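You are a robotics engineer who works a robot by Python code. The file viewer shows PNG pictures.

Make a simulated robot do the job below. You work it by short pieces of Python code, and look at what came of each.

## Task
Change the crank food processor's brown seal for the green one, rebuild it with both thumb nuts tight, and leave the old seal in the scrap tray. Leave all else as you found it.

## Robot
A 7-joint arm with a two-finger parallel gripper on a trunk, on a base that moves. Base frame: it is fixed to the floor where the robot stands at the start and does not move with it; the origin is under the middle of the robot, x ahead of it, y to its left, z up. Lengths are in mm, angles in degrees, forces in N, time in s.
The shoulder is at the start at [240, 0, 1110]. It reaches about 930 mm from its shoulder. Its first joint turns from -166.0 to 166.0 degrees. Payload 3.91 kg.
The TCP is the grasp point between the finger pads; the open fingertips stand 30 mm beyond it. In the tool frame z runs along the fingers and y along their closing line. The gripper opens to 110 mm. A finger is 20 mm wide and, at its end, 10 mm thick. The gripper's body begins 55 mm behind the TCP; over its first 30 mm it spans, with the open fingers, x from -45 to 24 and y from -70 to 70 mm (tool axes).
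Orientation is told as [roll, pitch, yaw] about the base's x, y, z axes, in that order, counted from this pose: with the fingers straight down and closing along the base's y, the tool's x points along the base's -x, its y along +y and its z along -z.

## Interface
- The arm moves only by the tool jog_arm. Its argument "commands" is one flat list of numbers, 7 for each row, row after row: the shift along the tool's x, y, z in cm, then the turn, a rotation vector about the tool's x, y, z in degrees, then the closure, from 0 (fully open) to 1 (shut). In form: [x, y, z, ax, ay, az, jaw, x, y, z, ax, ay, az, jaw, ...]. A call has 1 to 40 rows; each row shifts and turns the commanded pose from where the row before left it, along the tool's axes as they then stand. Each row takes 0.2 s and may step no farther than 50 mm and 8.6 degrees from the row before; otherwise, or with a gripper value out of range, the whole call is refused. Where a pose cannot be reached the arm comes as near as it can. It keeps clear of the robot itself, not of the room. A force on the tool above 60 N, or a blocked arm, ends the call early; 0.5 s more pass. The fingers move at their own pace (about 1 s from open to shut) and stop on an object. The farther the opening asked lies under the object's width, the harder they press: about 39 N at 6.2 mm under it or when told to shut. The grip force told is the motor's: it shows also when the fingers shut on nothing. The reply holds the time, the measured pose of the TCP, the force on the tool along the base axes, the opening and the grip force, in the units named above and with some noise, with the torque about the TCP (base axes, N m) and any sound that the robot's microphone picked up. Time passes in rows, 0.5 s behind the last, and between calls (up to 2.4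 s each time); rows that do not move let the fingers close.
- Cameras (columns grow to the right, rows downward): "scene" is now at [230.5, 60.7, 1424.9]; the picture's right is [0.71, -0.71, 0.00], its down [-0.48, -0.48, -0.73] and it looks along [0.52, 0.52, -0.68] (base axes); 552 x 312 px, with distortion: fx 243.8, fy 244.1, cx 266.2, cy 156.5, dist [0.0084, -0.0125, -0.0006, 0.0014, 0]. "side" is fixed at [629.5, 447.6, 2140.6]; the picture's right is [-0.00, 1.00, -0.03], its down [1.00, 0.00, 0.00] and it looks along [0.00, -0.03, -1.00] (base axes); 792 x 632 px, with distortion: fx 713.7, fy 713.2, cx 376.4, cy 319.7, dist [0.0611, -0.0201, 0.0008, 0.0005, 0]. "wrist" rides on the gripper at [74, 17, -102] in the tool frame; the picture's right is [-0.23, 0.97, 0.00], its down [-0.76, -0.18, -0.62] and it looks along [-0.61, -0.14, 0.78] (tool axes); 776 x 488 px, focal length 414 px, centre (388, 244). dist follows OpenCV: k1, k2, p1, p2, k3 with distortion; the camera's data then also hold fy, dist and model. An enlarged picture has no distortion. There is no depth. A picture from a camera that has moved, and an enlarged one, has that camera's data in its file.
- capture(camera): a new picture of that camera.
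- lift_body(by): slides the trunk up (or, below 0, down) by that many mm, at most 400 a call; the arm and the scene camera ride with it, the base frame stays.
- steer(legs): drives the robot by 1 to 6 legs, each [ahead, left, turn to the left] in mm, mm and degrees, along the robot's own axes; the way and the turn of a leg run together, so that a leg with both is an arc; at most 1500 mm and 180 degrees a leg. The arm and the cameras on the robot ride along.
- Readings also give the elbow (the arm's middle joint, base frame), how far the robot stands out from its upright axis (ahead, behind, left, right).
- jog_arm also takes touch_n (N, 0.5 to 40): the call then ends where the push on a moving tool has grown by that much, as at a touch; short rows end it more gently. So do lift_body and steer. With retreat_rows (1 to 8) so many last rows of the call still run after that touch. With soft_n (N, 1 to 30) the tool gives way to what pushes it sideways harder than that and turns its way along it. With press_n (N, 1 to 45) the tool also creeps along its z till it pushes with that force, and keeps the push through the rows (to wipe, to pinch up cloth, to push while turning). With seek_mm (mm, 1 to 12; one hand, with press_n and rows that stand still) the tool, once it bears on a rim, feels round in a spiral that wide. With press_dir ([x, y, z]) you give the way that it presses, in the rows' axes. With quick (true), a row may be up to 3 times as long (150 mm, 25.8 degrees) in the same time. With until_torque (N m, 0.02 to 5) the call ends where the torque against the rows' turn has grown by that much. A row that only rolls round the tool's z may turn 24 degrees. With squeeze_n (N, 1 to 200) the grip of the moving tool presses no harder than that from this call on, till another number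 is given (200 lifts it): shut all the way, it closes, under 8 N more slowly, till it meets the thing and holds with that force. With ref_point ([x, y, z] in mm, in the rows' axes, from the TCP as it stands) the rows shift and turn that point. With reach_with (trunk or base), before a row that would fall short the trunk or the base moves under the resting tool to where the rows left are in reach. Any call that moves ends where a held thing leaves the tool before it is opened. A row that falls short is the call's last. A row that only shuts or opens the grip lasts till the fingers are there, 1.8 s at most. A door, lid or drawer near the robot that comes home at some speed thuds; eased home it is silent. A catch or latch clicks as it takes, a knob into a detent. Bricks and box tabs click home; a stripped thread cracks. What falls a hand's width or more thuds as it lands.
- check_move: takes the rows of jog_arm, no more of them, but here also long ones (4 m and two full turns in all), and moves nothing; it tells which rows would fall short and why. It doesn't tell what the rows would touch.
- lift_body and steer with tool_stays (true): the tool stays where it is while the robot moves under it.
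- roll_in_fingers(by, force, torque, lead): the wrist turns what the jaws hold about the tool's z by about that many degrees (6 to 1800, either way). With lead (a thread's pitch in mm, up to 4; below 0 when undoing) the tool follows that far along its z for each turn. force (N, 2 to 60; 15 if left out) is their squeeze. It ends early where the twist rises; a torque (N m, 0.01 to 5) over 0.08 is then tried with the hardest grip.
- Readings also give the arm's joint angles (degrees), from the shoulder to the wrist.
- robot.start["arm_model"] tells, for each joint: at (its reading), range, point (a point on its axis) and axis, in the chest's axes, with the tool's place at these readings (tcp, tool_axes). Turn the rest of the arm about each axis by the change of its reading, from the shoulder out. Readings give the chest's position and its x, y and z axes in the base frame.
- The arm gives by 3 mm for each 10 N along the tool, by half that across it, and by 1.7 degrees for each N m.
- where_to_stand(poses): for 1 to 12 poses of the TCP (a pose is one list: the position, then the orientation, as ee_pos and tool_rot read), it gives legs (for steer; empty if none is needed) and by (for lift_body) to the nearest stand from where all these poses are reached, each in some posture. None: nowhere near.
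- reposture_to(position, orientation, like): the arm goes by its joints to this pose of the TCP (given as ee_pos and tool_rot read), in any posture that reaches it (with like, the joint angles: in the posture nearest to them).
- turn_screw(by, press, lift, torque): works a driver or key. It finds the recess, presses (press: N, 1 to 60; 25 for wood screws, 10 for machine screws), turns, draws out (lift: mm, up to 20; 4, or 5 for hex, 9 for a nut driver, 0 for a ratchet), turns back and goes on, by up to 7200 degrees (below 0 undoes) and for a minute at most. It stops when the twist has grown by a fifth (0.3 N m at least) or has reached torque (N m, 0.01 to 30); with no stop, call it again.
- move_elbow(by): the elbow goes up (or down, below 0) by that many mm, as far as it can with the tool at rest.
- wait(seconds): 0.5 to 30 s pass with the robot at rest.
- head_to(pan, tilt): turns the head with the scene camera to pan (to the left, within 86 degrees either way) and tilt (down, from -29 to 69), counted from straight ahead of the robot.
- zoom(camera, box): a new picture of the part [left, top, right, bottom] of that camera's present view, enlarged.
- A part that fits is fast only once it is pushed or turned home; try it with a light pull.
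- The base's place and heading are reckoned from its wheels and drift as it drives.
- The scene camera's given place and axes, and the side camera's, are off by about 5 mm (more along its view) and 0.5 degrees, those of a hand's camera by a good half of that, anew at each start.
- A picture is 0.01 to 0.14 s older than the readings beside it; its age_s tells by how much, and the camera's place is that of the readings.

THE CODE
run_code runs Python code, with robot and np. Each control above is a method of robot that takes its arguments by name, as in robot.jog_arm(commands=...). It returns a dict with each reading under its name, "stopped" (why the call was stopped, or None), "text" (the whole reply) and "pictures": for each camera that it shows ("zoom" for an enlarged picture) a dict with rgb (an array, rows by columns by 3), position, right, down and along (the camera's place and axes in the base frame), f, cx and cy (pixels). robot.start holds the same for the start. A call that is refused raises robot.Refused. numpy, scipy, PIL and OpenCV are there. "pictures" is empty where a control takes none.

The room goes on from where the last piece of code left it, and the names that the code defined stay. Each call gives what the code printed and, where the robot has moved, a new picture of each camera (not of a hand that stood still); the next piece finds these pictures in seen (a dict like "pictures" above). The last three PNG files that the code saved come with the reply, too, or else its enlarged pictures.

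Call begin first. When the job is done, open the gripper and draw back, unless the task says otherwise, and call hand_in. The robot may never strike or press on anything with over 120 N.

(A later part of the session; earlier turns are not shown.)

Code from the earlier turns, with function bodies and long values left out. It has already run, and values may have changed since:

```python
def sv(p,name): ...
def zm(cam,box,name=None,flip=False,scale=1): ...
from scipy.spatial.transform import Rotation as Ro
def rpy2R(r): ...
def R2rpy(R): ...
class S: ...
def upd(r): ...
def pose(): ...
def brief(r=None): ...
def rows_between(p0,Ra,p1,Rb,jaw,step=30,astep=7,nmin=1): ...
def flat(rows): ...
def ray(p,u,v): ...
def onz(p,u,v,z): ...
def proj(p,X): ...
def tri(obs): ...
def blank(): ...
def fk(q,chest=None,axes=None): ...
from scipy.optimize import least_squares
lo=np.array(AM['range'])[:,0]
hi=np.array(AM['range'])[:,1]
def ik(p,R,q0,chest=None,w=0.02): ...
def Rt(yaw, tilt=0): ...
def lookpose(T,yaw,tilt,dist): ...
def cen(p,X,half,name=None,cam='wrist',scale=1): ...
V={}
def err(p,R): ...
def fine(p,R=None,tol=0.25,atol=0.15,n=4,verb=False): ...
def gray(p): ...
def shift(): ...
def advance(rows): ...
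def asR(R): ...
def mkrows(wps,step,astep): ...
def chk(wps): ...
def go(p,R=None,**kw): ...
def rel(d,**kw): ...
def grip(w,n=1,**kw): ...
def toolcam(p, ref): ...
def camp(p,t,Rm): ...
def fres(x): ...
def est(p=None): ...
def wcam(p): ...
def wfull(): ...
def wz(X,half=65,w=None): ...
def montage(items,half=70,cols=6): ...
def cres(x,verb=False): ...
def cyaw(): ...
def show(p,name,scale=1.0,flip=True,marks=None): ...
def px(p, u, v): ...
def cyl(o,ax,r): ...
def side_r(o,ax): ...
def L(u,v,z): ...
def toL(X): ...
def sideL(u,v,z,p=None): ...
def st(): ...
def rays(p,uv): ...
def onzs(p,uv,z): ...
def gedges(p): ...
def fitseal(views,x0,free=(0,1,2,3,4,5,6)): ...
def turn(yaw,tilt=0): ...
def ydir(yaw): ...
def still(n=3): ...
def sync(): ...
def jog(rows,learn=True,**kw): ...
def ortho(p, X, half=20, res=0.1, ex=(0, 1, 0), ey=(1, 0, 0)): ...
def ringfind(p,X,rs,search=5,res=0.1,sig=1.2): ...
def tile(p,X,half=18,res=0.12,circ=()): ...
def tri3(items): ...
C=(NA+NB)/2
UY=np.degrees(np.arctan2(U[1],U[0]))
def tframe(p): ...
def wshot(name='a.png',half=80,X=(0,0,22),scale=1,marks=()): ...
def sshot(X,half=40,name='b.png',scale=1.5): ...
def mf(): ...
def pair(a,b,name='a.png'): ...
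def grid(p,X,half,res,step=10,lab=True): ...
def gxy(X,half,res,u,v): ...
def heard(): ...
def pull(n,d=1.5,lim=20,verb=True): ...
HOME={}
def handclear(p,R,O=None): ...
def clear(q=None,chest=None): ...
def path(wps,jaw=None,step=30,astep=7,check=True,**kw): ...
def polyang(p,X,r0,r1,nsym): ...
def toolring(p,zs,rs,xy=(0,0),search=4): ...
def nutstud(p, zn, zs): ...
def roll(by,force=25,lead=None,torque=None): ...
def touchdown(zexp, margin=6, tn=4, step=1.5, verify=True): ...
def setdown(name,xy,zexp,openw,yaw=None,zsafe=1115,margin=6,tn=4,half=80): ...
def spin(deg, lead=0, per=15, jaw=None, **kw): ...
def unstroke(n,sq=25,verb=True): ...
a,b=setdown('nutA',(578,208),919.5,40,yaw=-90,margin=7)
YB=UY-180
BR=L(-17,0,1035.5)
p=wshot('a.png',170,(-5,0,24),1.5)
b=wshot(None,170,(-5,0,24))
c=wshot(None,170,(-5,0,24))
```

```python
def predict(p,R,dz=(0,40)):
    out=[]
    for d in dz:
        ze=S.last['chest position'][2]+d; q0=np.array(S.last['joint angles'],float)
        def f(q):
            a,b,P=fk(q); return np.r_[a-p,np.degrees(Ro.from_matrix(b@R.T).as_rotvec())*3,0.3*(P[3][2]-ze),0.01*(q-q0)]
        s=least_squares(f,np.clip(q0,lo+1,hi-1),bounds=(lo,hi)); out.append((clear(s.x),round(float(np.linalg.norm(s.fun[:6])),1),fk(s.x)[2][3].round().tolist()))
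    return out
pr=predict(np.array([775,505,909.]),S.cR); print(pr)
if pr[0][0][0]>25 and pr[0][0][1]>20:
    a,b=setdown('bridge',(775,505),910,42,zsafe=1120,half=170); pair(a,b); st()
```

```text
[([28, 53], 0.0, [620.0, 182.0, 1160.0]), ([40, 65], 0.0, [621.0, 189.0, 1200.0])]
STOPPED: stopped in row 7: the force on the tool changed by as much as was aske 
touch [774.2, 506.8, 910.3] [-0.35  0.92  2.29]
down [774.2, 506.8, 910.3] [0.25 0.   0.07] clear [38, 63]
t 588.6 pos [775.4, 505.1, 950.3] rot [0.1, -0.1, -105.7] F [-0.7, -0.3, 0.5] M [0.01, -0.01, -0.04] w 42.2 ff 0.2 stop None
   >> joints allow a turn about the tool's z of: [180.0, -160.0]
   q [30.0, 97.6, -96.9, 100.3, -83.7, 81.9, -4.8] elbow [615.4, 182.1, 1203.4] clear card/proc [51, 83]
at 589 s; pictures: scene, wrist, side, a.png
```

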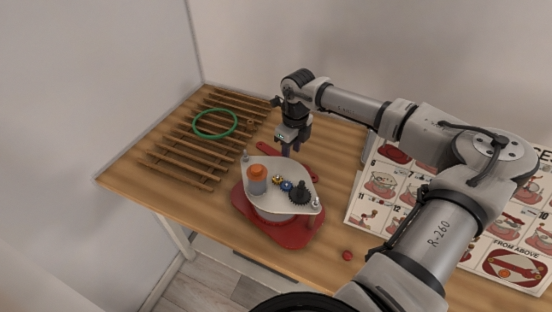

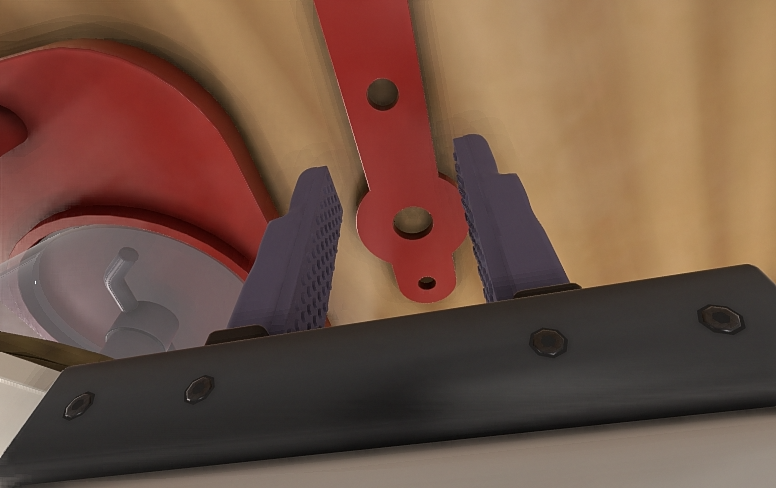

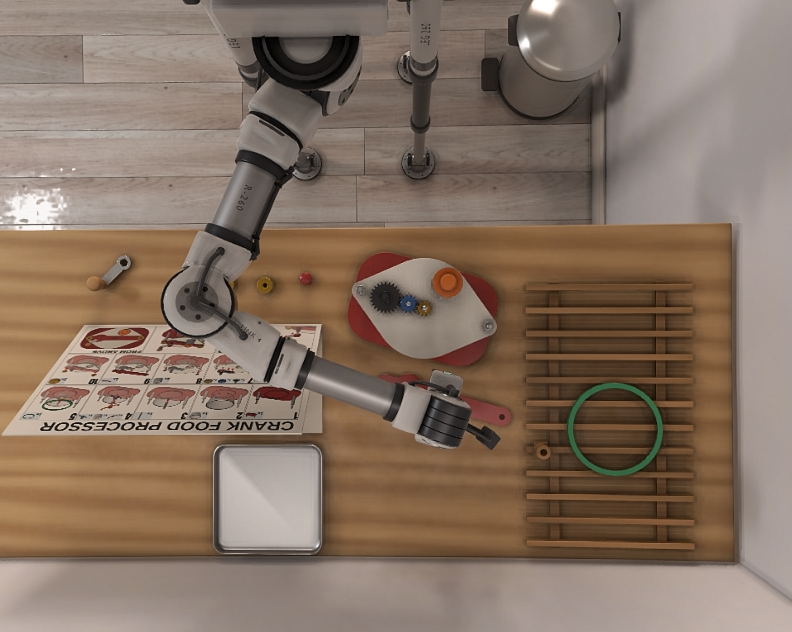

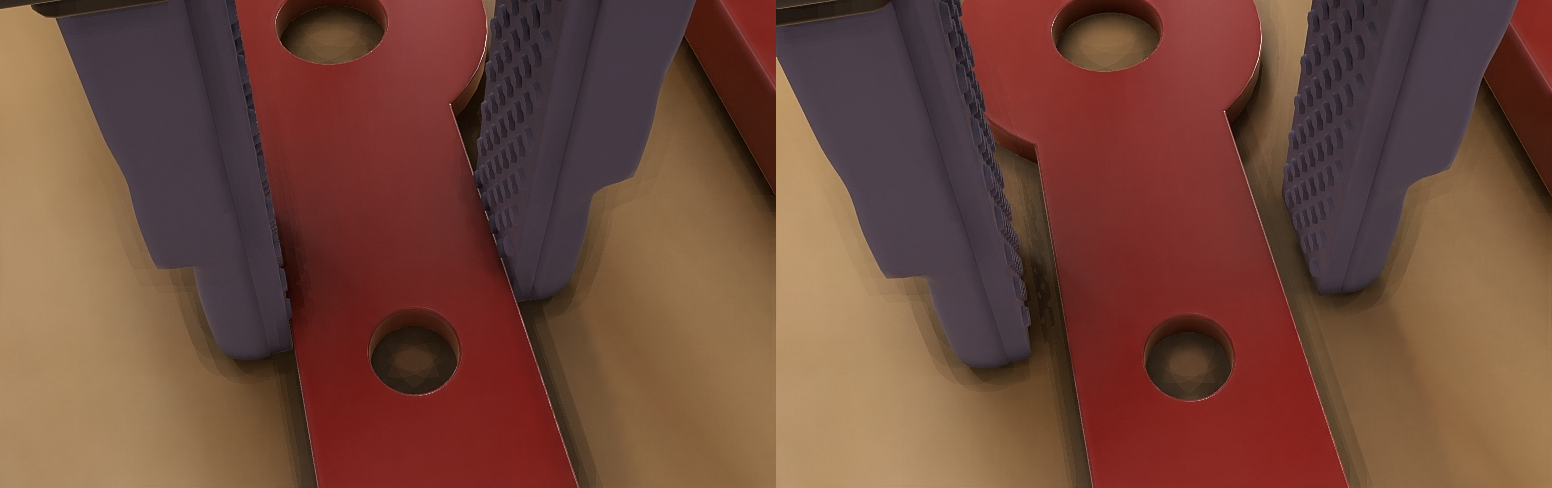

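```python
V['gears0']=zm('side',[350,255,470,345],'b.png')
def take(name,P,yaw,openw,sq,npull,half=80,zsafe=1115,lim=7):
    P=np.array(P,float); go([S.cp[0],S.cp[1],max(S.cp[2],zsafe)],step=20); turn(yaw); go([P[0],P[1],S.cp[2]]); grip(openw)
    go(P+[0,0,45],step=20); go(P+[0,0,20],step=8); go(P,step=4,touch_n=5)
    if not S.ok: raise RuntimeError('touched on the way down')
    still(2); a=wshot(None,half); grip(0,1,squeeze_n=sq); still(); print('grip',S.last['grip_width'],S.last['ee_pos'],mf()); b=wshot(None,half)
    HOME[name]=dict(p=S.cp.copy(),R=S.cR.copy(),held=b,before=a,meas=pose())
    if not pull(npull,4,lim,verb=False): raise RuntimeError('stuck %s'%mf())
    return b,wshot(None,half)
b,c=take('spA',[591.2,382.8,1024],YB,26,20,11)
d,e=setdown('spA',(578,75),912.5,28,yaw=-90); 
sv(np.hstack([x['rgb'][::-1,::-1][:,150:630] for x in (b,c,e)]),'a.png')
```

```text
grip 15.1 [589.8, 384.6, 1024.7] [-0.08  0.07  0.23]
STOPPED: stopped in row 6: the force on the tool changed by as much as was aske 
touch [576.5, 75.0, 912.4] [-0.18 -0.03  5.35]
down [576.5, 74.9, 912.4] [-0.43 -0.04  2.12] clear [90, 253]
at 623 s; pictures: scene, wrist, side, b.png, a.png
```

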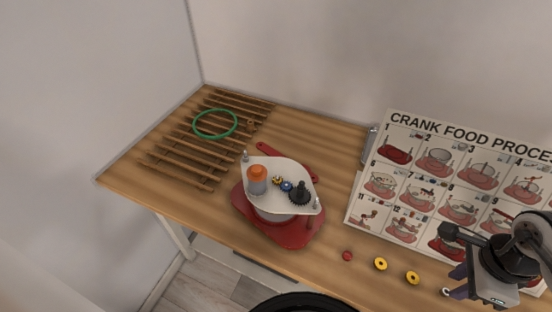

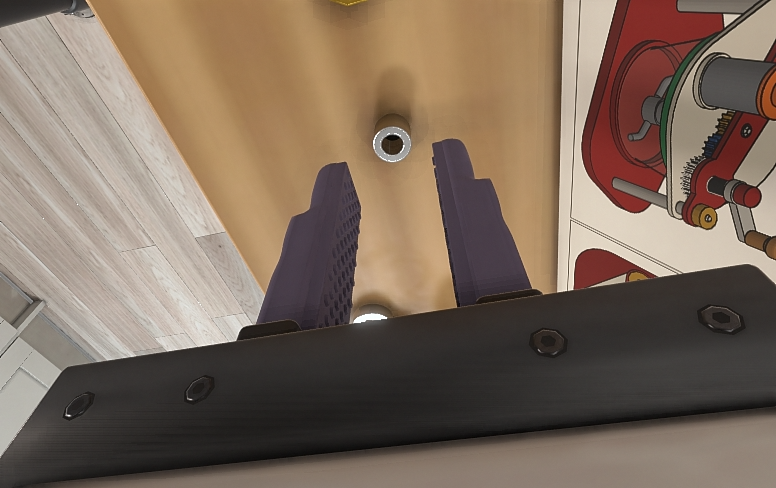

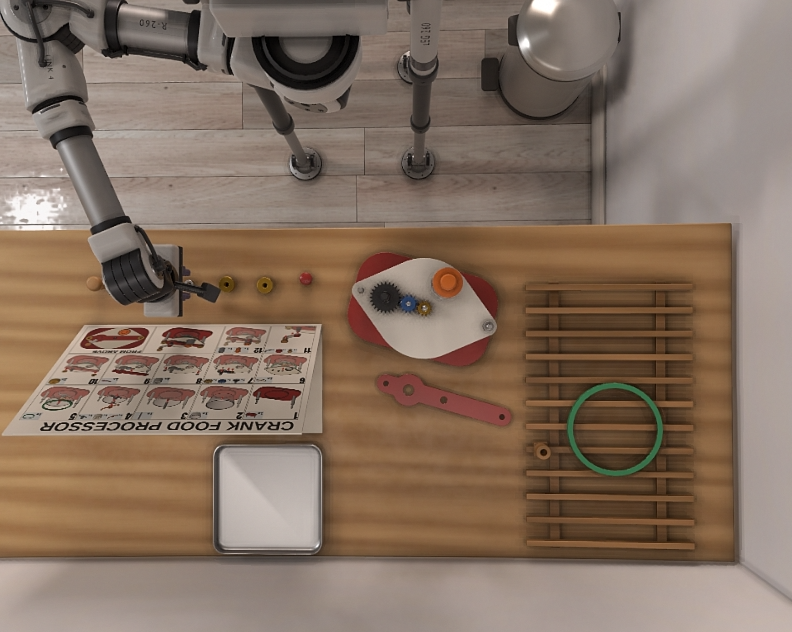

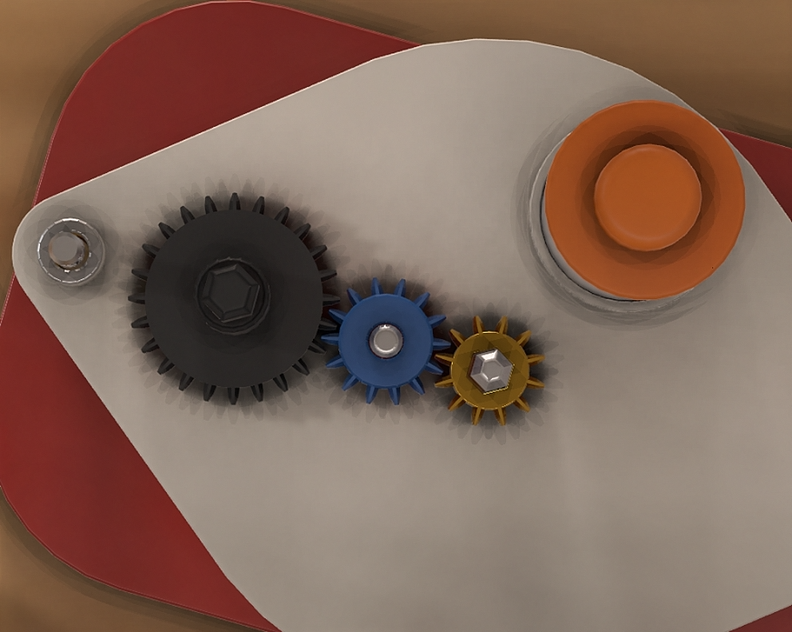

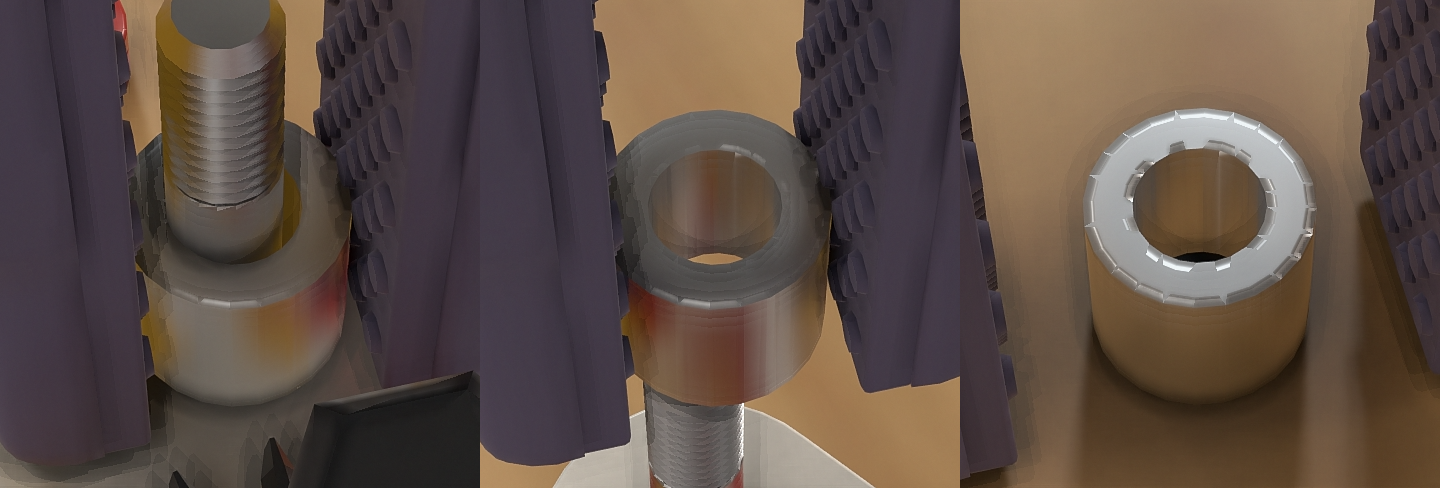

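```python
b,c=take('spB',[648.6,584.8,1024],YB,26,20,11)
d,e=setdown('spB',(580,15),912.5,28,yaw=-90); 
sv(np.hstack([x['rgb'][::-1,::-1][:,150:630] for x in (b,c,e)]),'a.png')
```

```text
grip 15.4 [649.7, 585.7, 1027.1] [-0.09  0.08 -0.13]
STOPPED: stopped in row 5: the force on the tool changed by as much as was aske 
touch [579.6, 15.1, 913.8] [0.41 0.04 2.67]
down [580.9, 13.8, 913.5] [-0.46  0.8   2.27] clear [86, 276]
at 661 s; pictures: scene, wrist, side, a.png
```

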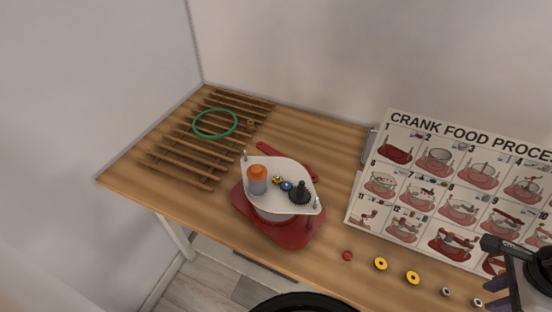

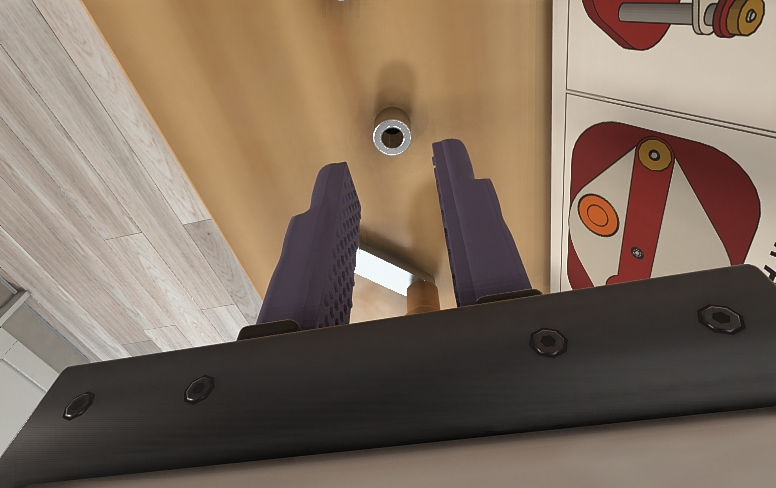

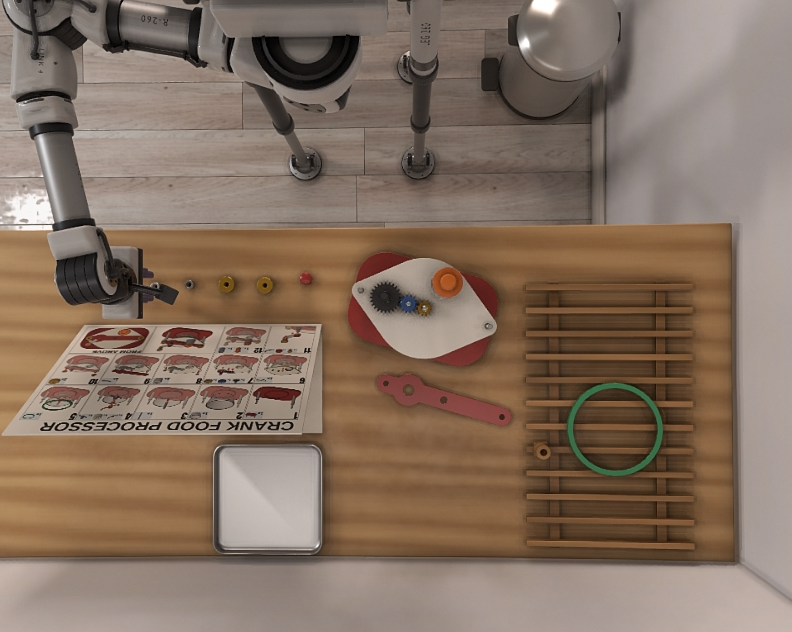

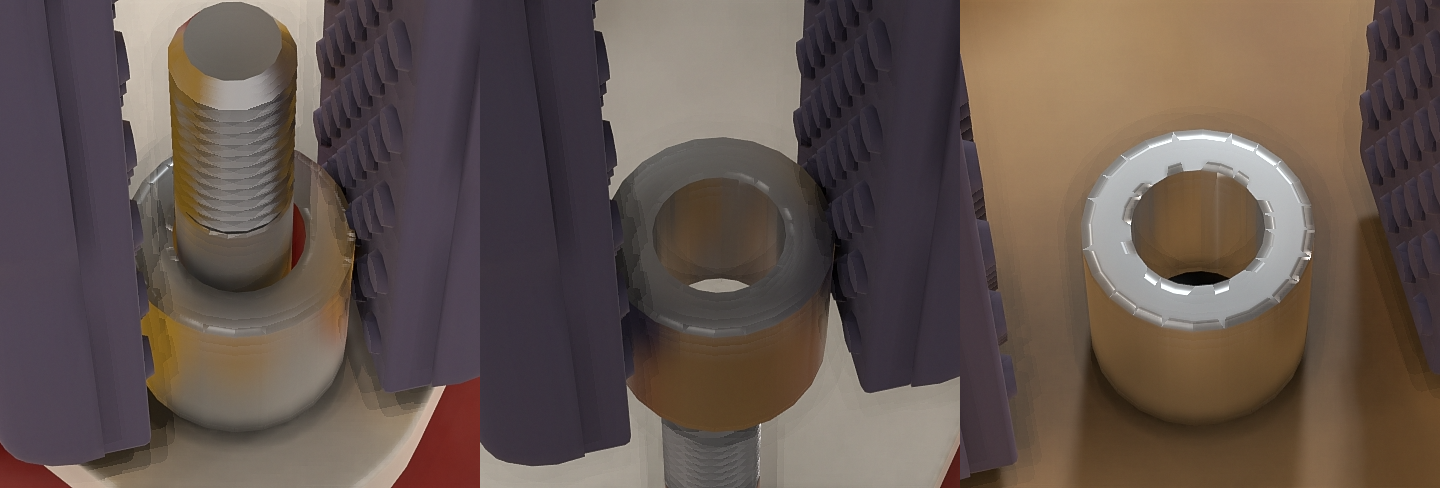

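```python
def jog(rows,learn=True,**kw):
    r=None
    for i in range(0,len(rows),40):
        ch=rows[i:i+40]; r=upd(robot.jog_arm(commands=flat(ch),**kw)); advance(ch); S.jaw=ch[-1][6]
        bad=('out of reach' in r['text'])
        if r['stopped'] or bad:
            print('STOPPED:',(r['stopped'] or '')[:60],'(out of reach)' if bad else ''); sync(); S.ok=False; return r
        if any(k in kw for k in('press_n','soft_n','seek_mm')): sync()
        elif learn and np.linalg.norm(np.array(r['ft_force'])-[0,0,-S.wt])<3.5 and np.abs(np.array(ch)[:,:6]).sum()>0.4:
            a,b=pose(); e=a-S.cp; S.n=min(S.n+1,6); k=np.where(np.abs(e)>2.3,0.6,1/S.n); S.cp=S.cp+e*k
            S.cR=Ro.from_rotvec(Ro.from_matrix(b@S.cR.T).as_rotvec()/S.n).as_matrix()@S.cR
    S.ok=True
    return r
S.wt=0.
T_=L(21.8,45.3,1056)
go([S.cp[0],S.cp[1],1135]); grip(60); path([([585,330,1135],Rt(YB)),([600,490,1135],Rt(YB))]); o=[];o2=[];TT=[]
for yaw in (YB,-200,-20):
    turn(yaw); go([595,500,1130]); still(2); w=wfull(); p=wz(T_,110,w); f=ringfind(p,T_,np.arange(22.6,23.5,.1),4); o.append((p,f[0]))
    p2=wz(C-[0,0,25],80,w); TT.append(grid(p2,L(-5,0,1003),25,0.1,10)); V['g%d'%yaw]=p2
    print(yaw,f)
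X,e=tri3(o); print(X,toL(X),e)
sv(np.hstack(TT),'a.png')
```

```text
-105.78761877943796 (array([ 581.04,  517.3 , 1056.  ]), 22.6, 0.7969952397279176)
-200 (array([ 581.04,  516.8 , 1056.  ]), 22.6, 0.7317707358341248)
-20 (array([ 581.24,  517.5 , 1056.  ]), 22.6, 0.9152993779843563)
[ 581.07  517.21 1055.78] [  21.51   46.33 1055.78] [0.1, 0.35, 0.36]
at 680 s; pictures: scene, wrist, side, a.png
```

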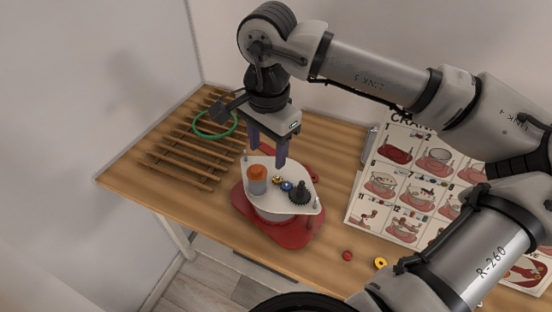

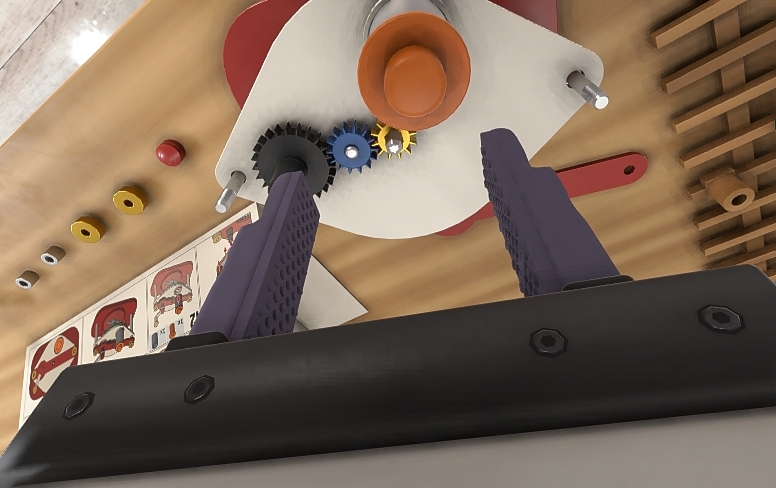

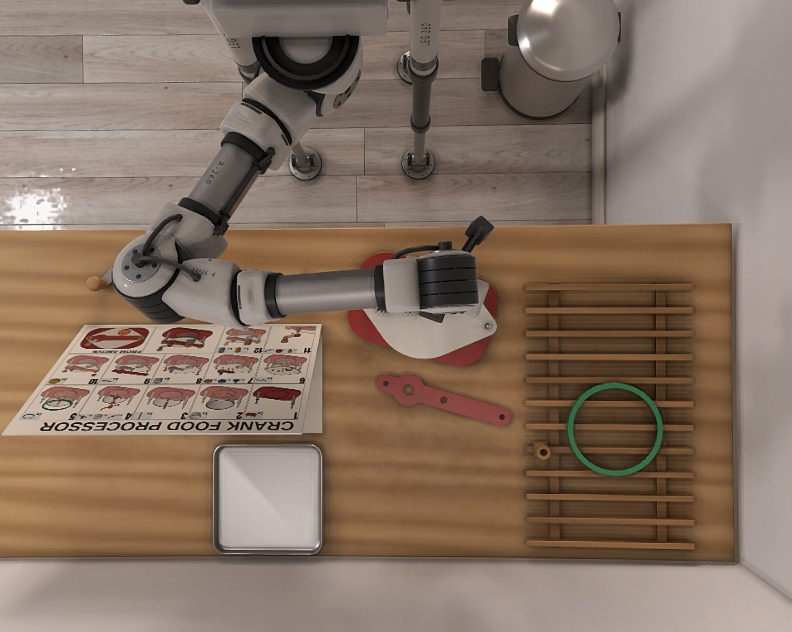

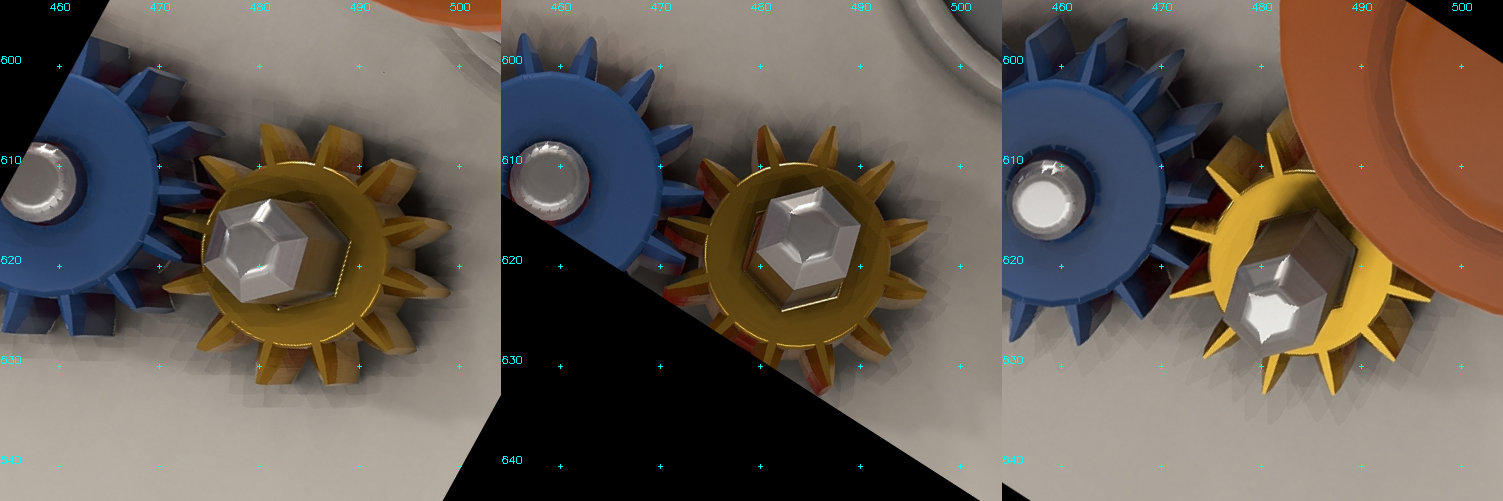

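```python
TB=np.array([581.1,517.2,0]); 
b,c=take('pusher',TB+[0,0,1088.5],-90,38,25,6,half=130,zsafe=1135)
ok=pull(8,6,6); print(ok); pair(b,c); sshot(TB+[0,0,1075],50)
```

```text
grip 22.1 [581.0, 517.8, 1089.3] [-0.05  0.18  0.11]
0 [582.0, 515.1, 1120.1] [-0.04  0.4   0.14] 22.1 []
1 [581.4, 518.1, 1125.2] [-0.53 -0.3  -0.24] 22.1 []
2 [581.4, 515.5, 1130.8] [-0.24  0.13 -0.41] 22.1 []
3 [582.6, 516.8, 1135.9] [-0.11  0.28  0.3 ] 22.1 []
4 [582.7, 517.0, 1143.4] [-1.12 -0.14  0.04] 22.1 []
5 [582.2, 516.2, 1148.8] [-0.01 -0.05 -0.2 ] 22.1 []
6 [581.4, 516.7, 1155.5] [ 0.08  0.02 -0.25] 22.1 []
7 [581.7, 517.0, 1160.9] [-0.05 -0.24 -0.59] 22.1 []
True
at 701 s; pictures: scene, wrist, side, a.png, b.png
```

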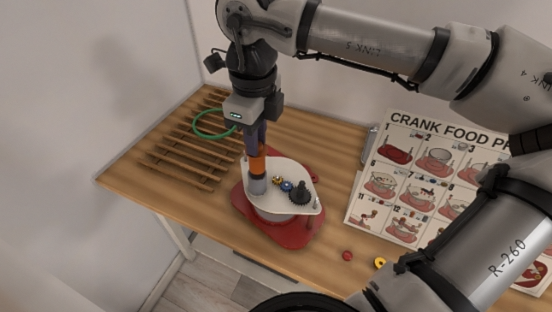

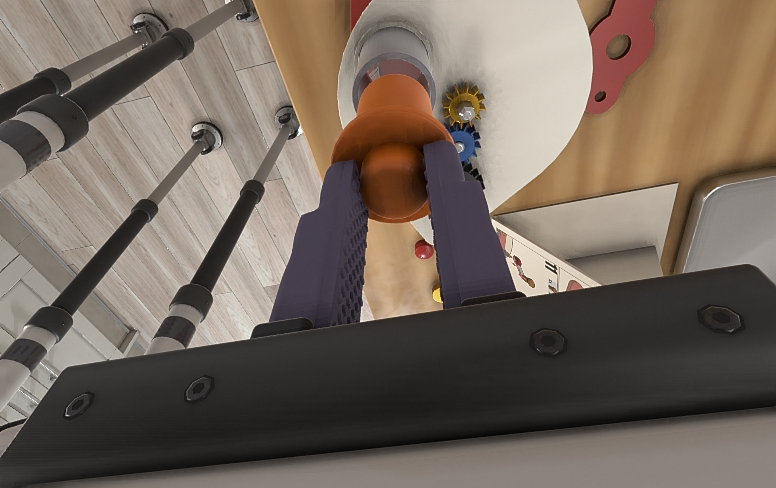

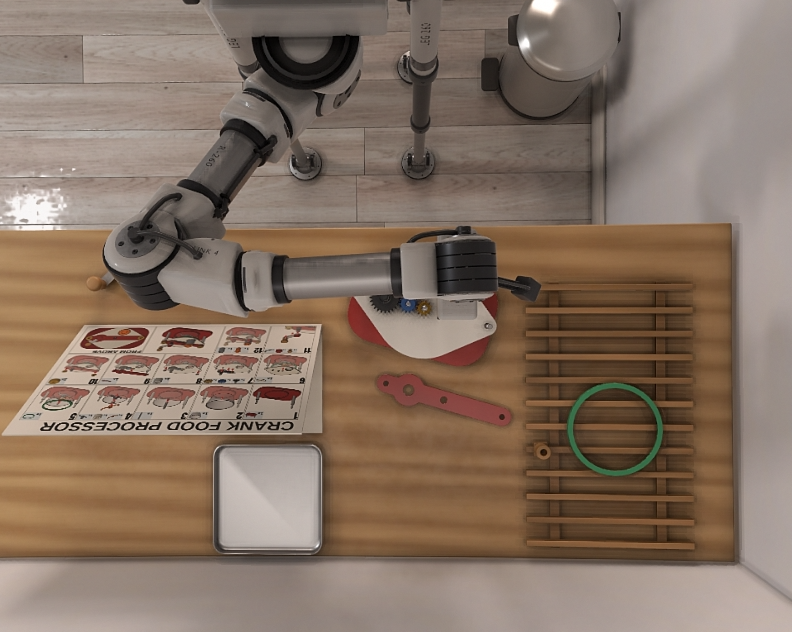

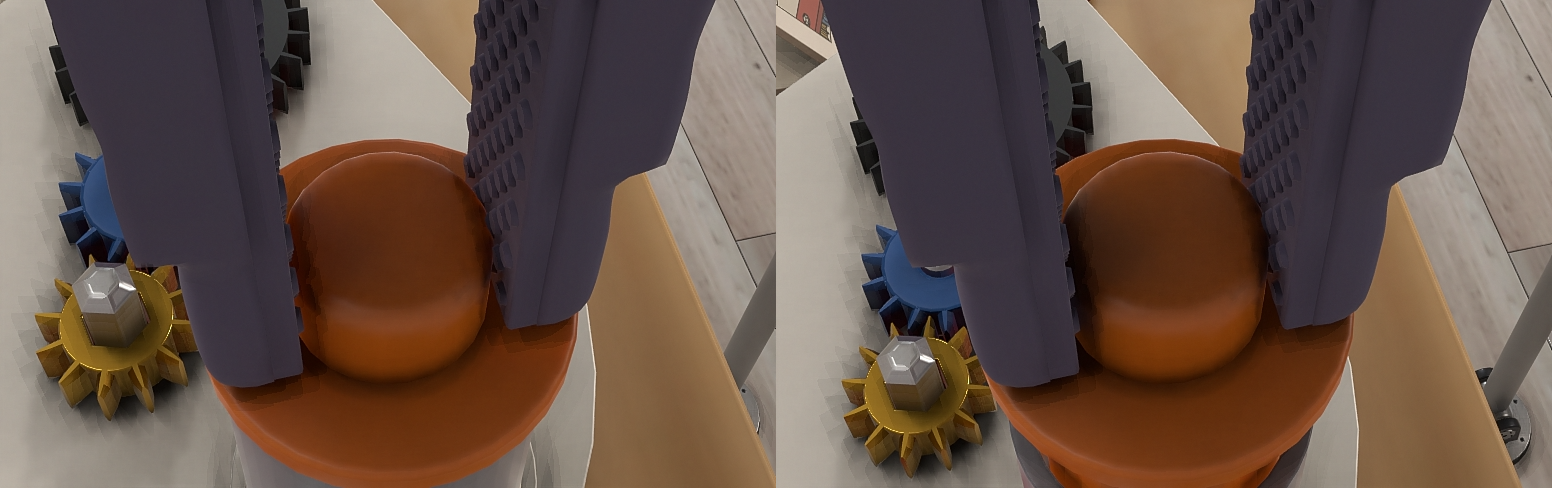

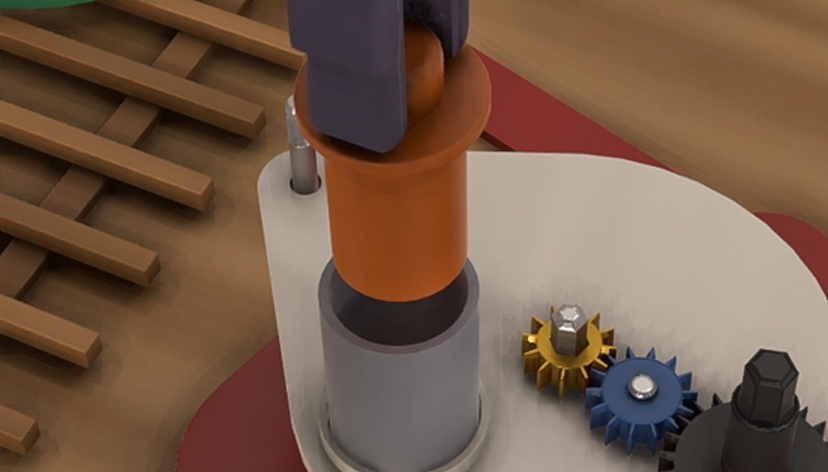

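```python
w=tframe(wfull()); X=cyl((w,393,74),(0,0),17.3); print(X); zb=X[2]
a,b=setdown('pusher',(555,-175),880+zb,38,zsafe=1170,margin=10,half=130); pair(a,b); st()
```

```text
[16.94  3.49 88.15]
STOPPED: stopped in row 6: the force on the tool changed by as much a 
touch [554.7, -175.4, 973.7] [0.27 0.12 2.54]
down [554.7, -175.4, 973.7] [ 0.04 -0.11  2.94] clear [150, 276]
t 717.1 pos [553.6, -173.8, 1013.5] rot [-0.1, -0.2, -89.8] F [-0.5, -0.3, -0.1] M [0.03, 0.01, 0.03] w 38.2 ff 0.0 stop None
   >> joints allow a turn about the tool's z of: [280.0, -60.0]
   q [106.0, 95.3, -86.8, 86.6, -85.0, 93.5, -109.1] elbow [224.6, -25.2, 1193.9] clear card/proc [168, 276]
at 717 s; pictures: scene, wrist, side, a.png
```

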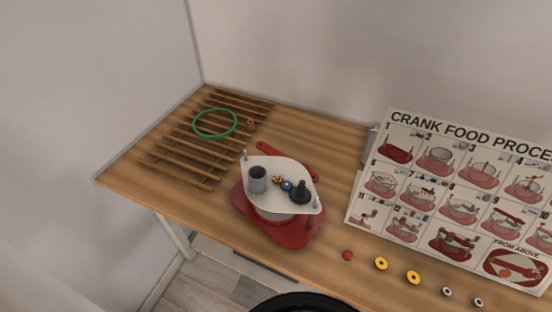

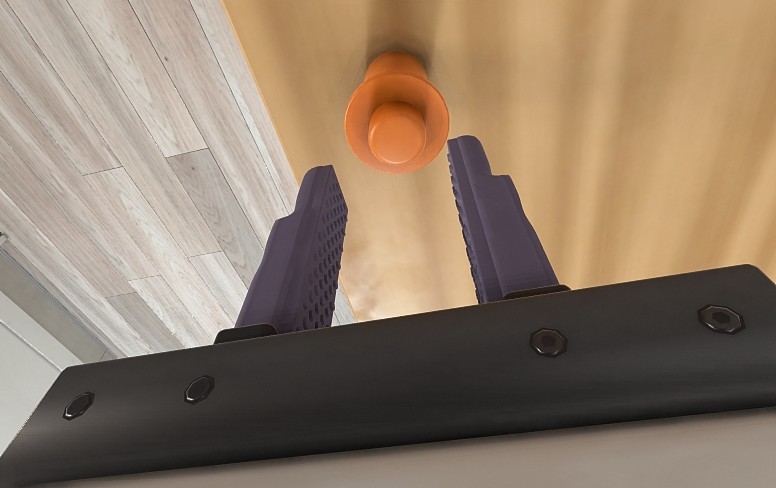

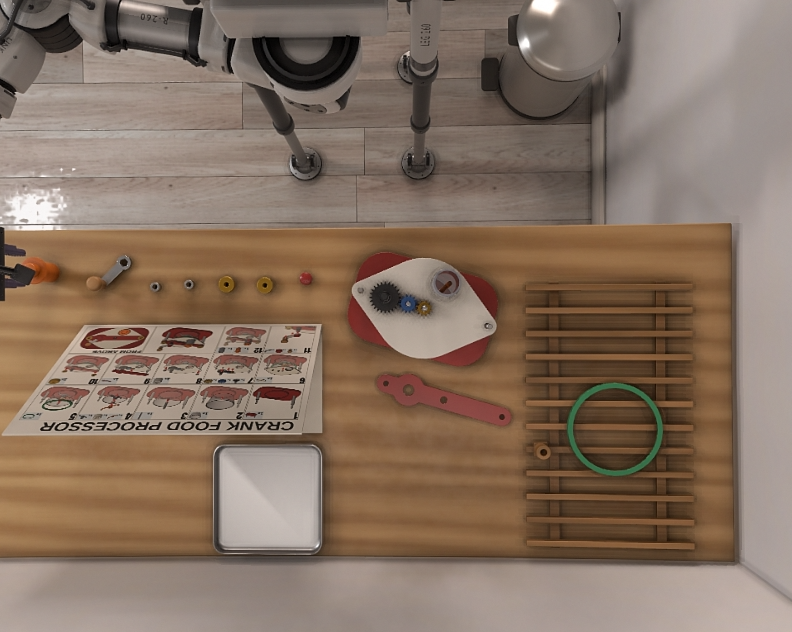

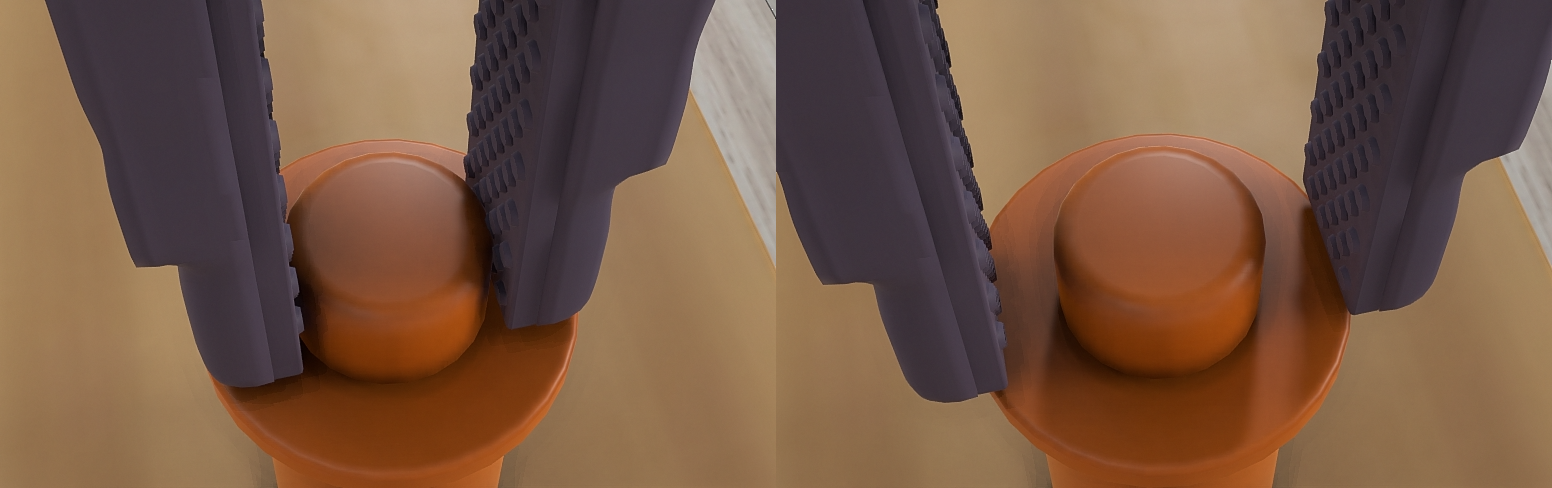

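```python
P=TB+[0,0,1057]; go([S.cp[0],S.cp[1],1125],step=20); path([([585,250,1125],Rt(-100)),([P[0],P[1],1125],Rt(-142.8))]); grip(56)
go(P+[0,0,35],step=15); still(2); p=wshot(None,150,(0,0,40)); print(ringfind(p,TB+[0,0,1051.7],np.arange(20.4,21.4,.1),4),ringfind(p,TB+[0,0,1051.7],np.arange(17.4,19,.1),4))
go(P,step=5,touch_n=5); still(2); grip(0,1,squeeze_n=25); still(); brief(); b=wshot(None,190,(0,0,35)); s0=sshot(TB+[0,0,1005],35,None)
HOME['tube']=dict(p=S.cp.copy(),R=S.cR.copy(),held=b,meas=pose())
pull(4,1.5,7); s1=sshot(TB+[0,0,1005],35,None); sv(np.hstack([s0['rgb'],s1['rgb']]),'b.png'); c=wshot(None,190,(0,0,35)); pair(b,c)
```

```text
(array([ 581.2,  516.5, 1051.7]), 20.800000000000004, 0.769608585283112) (array([ 581.1,  516.5, 1051.7]), 17.900000000000006, 0.7883431018305893)
t 730.5 pos [581.2, 517.3, 1057.0] rot [0.3, 0.3, -142.7] F [-0.4, 0.4, -0.4] M [0.0, 0.0, 0.01] w 41.3 ff 23.2 stop None
   >> mean force: [-0.02, 0.26, 0.45]
   >> joints allow a turn about the tool's z of: [120.0, -230.0]
0 [582.1, 517.8, 1058.0] [-0.09  0.28 -1.84] 41.3 []
1 [581.6, 518.7, 1060.4] [-0.03 -0.28 -2.01] 41.3 []
2 [582.4, 518.1, 1060.9] [ 0.3  -0.21 -2.13] 41.3 []
3 [581.8, 519.0, 1064.0] [ 0.17 -0.2  -1.82] 41.3 []
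at 733 s; pictures: scene, wrist, side, b.png, a.png
```

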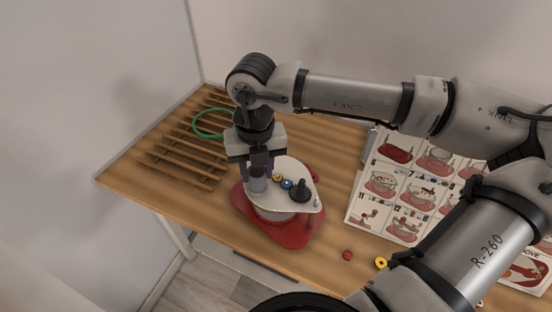

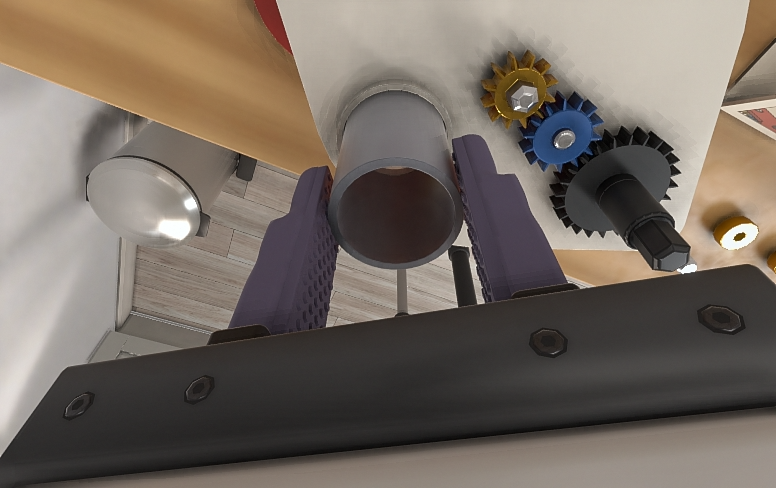

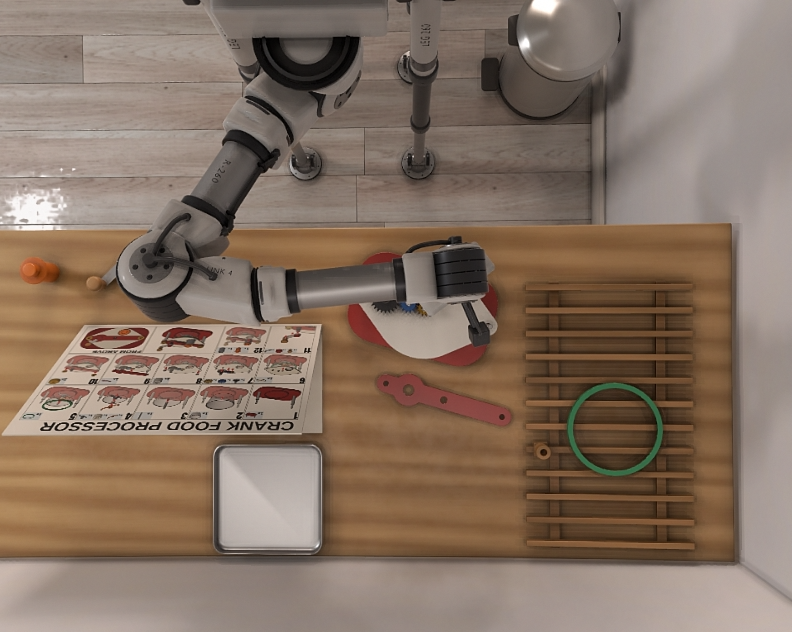

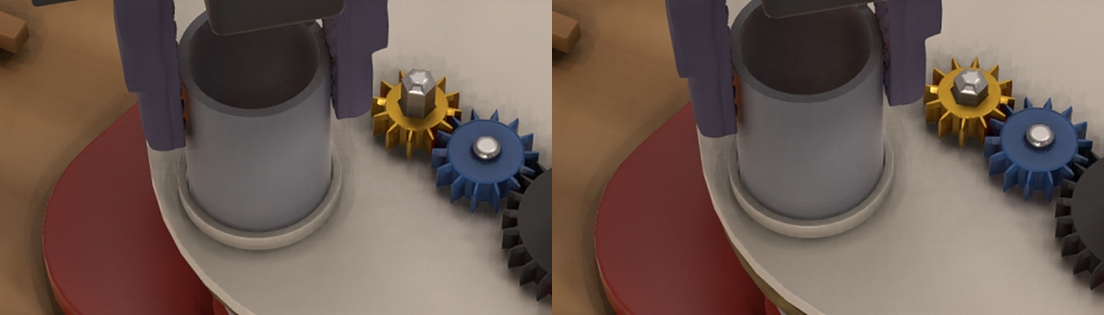

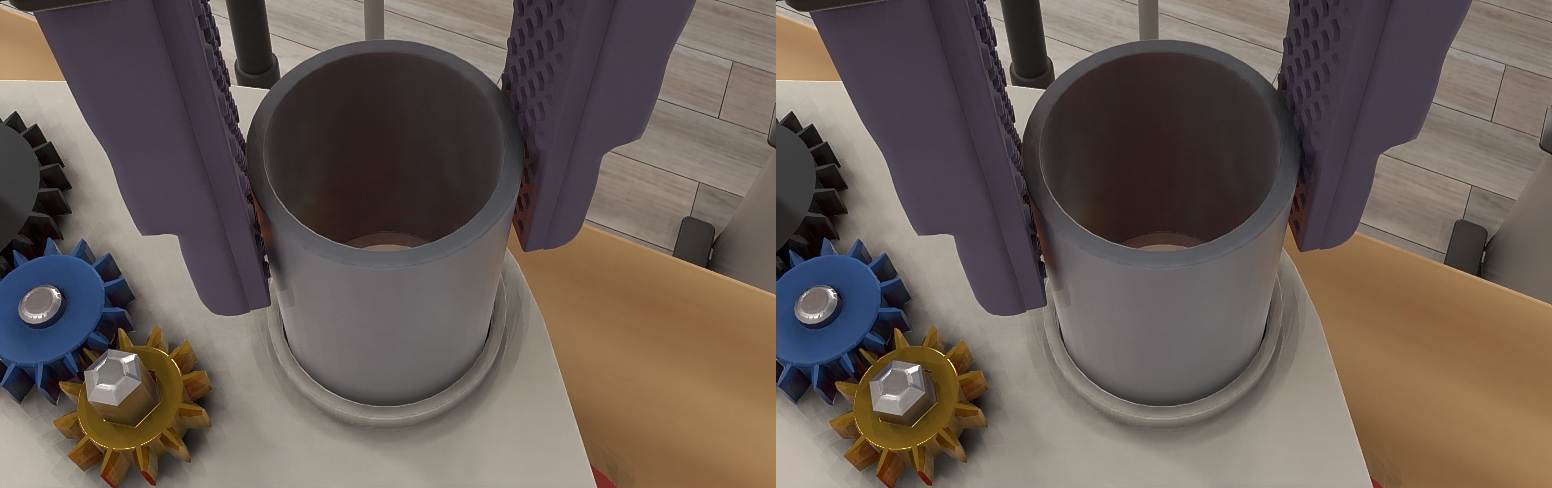

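```python
S.wt=2.0
ok=pull(9,2.5,6); d=wshot(None,190,(0,0,35))
if ok: ok=pull(9,4,6)
e=wshot(None,190,(0,0,35)); pair(d,e); sshot(C,65)
```

```text
0 [582.2, 517.4, 1064.9] [-0.41 -0.19 -1.38] 41.3 []
1 [583.2, 517.6, 1068.3] [ 0.45 -0.13 -2.19] 41.3 []
2 [581.3, 517.8, 1071.1] [-0.09  0.29 -2.32] 41.3 []
3 [582.3, 517.1, 1073.6] [ 0.02  0.69 -2.16] 41.3 []
4 [582.1, 517.4, 1075.4] [-0.04  0.47 -2.11] 41.3 []
5 [582.1, 517.9, 1078.2] [-0.04  0.32 -1.48] 41.3 []
6 [583.1, 518.1, 1080.7] [ 0.05 -0.2  -2.18] 41.3 []
7 [581.1, 517.7, 1082.3] [-0.33  1.18 -2.97] 41.3 []
8 [581.8, 516.5, 1086.2] [ 1.49  1.01 -2.57] 41.3 []
0 [582.0, 517.4, 1089.5] [ 2.84  1.71 -3.47] 41.3 []
1 [581.9, 518.8, 1094.8] [ 0.79  0.87 -1.96] 41.3 []
2 [582.3, 518.8, 1098.3] [-0.2   0.04 -2.15] 41.3 []
3 [582.4, 517.1, 1103.3] [-0.15 -0.19 -2.18] 41.3 []
4 [581.1, 518.0, 1105.8] [ 0.17 -0.05 -2.48] 41.3 []
5 [581.5, 518.0, 1112.2] [-0.12  0.25 -2.08] 41.3 []
6 [582.3, 518.3, 1114.8] [ 0.14  0.24 -2.53] 41.3 []
7 [583.0, 517.9, 1117.5] [ 0.38  0.17 -1.94] 41.3 []
8 [582.0, 518.3, 1123.6] [ 0.02  0.12 -2.36] 41.3 []
at 746 s; pictures: scene, wrist, side, a.png, b.png
```

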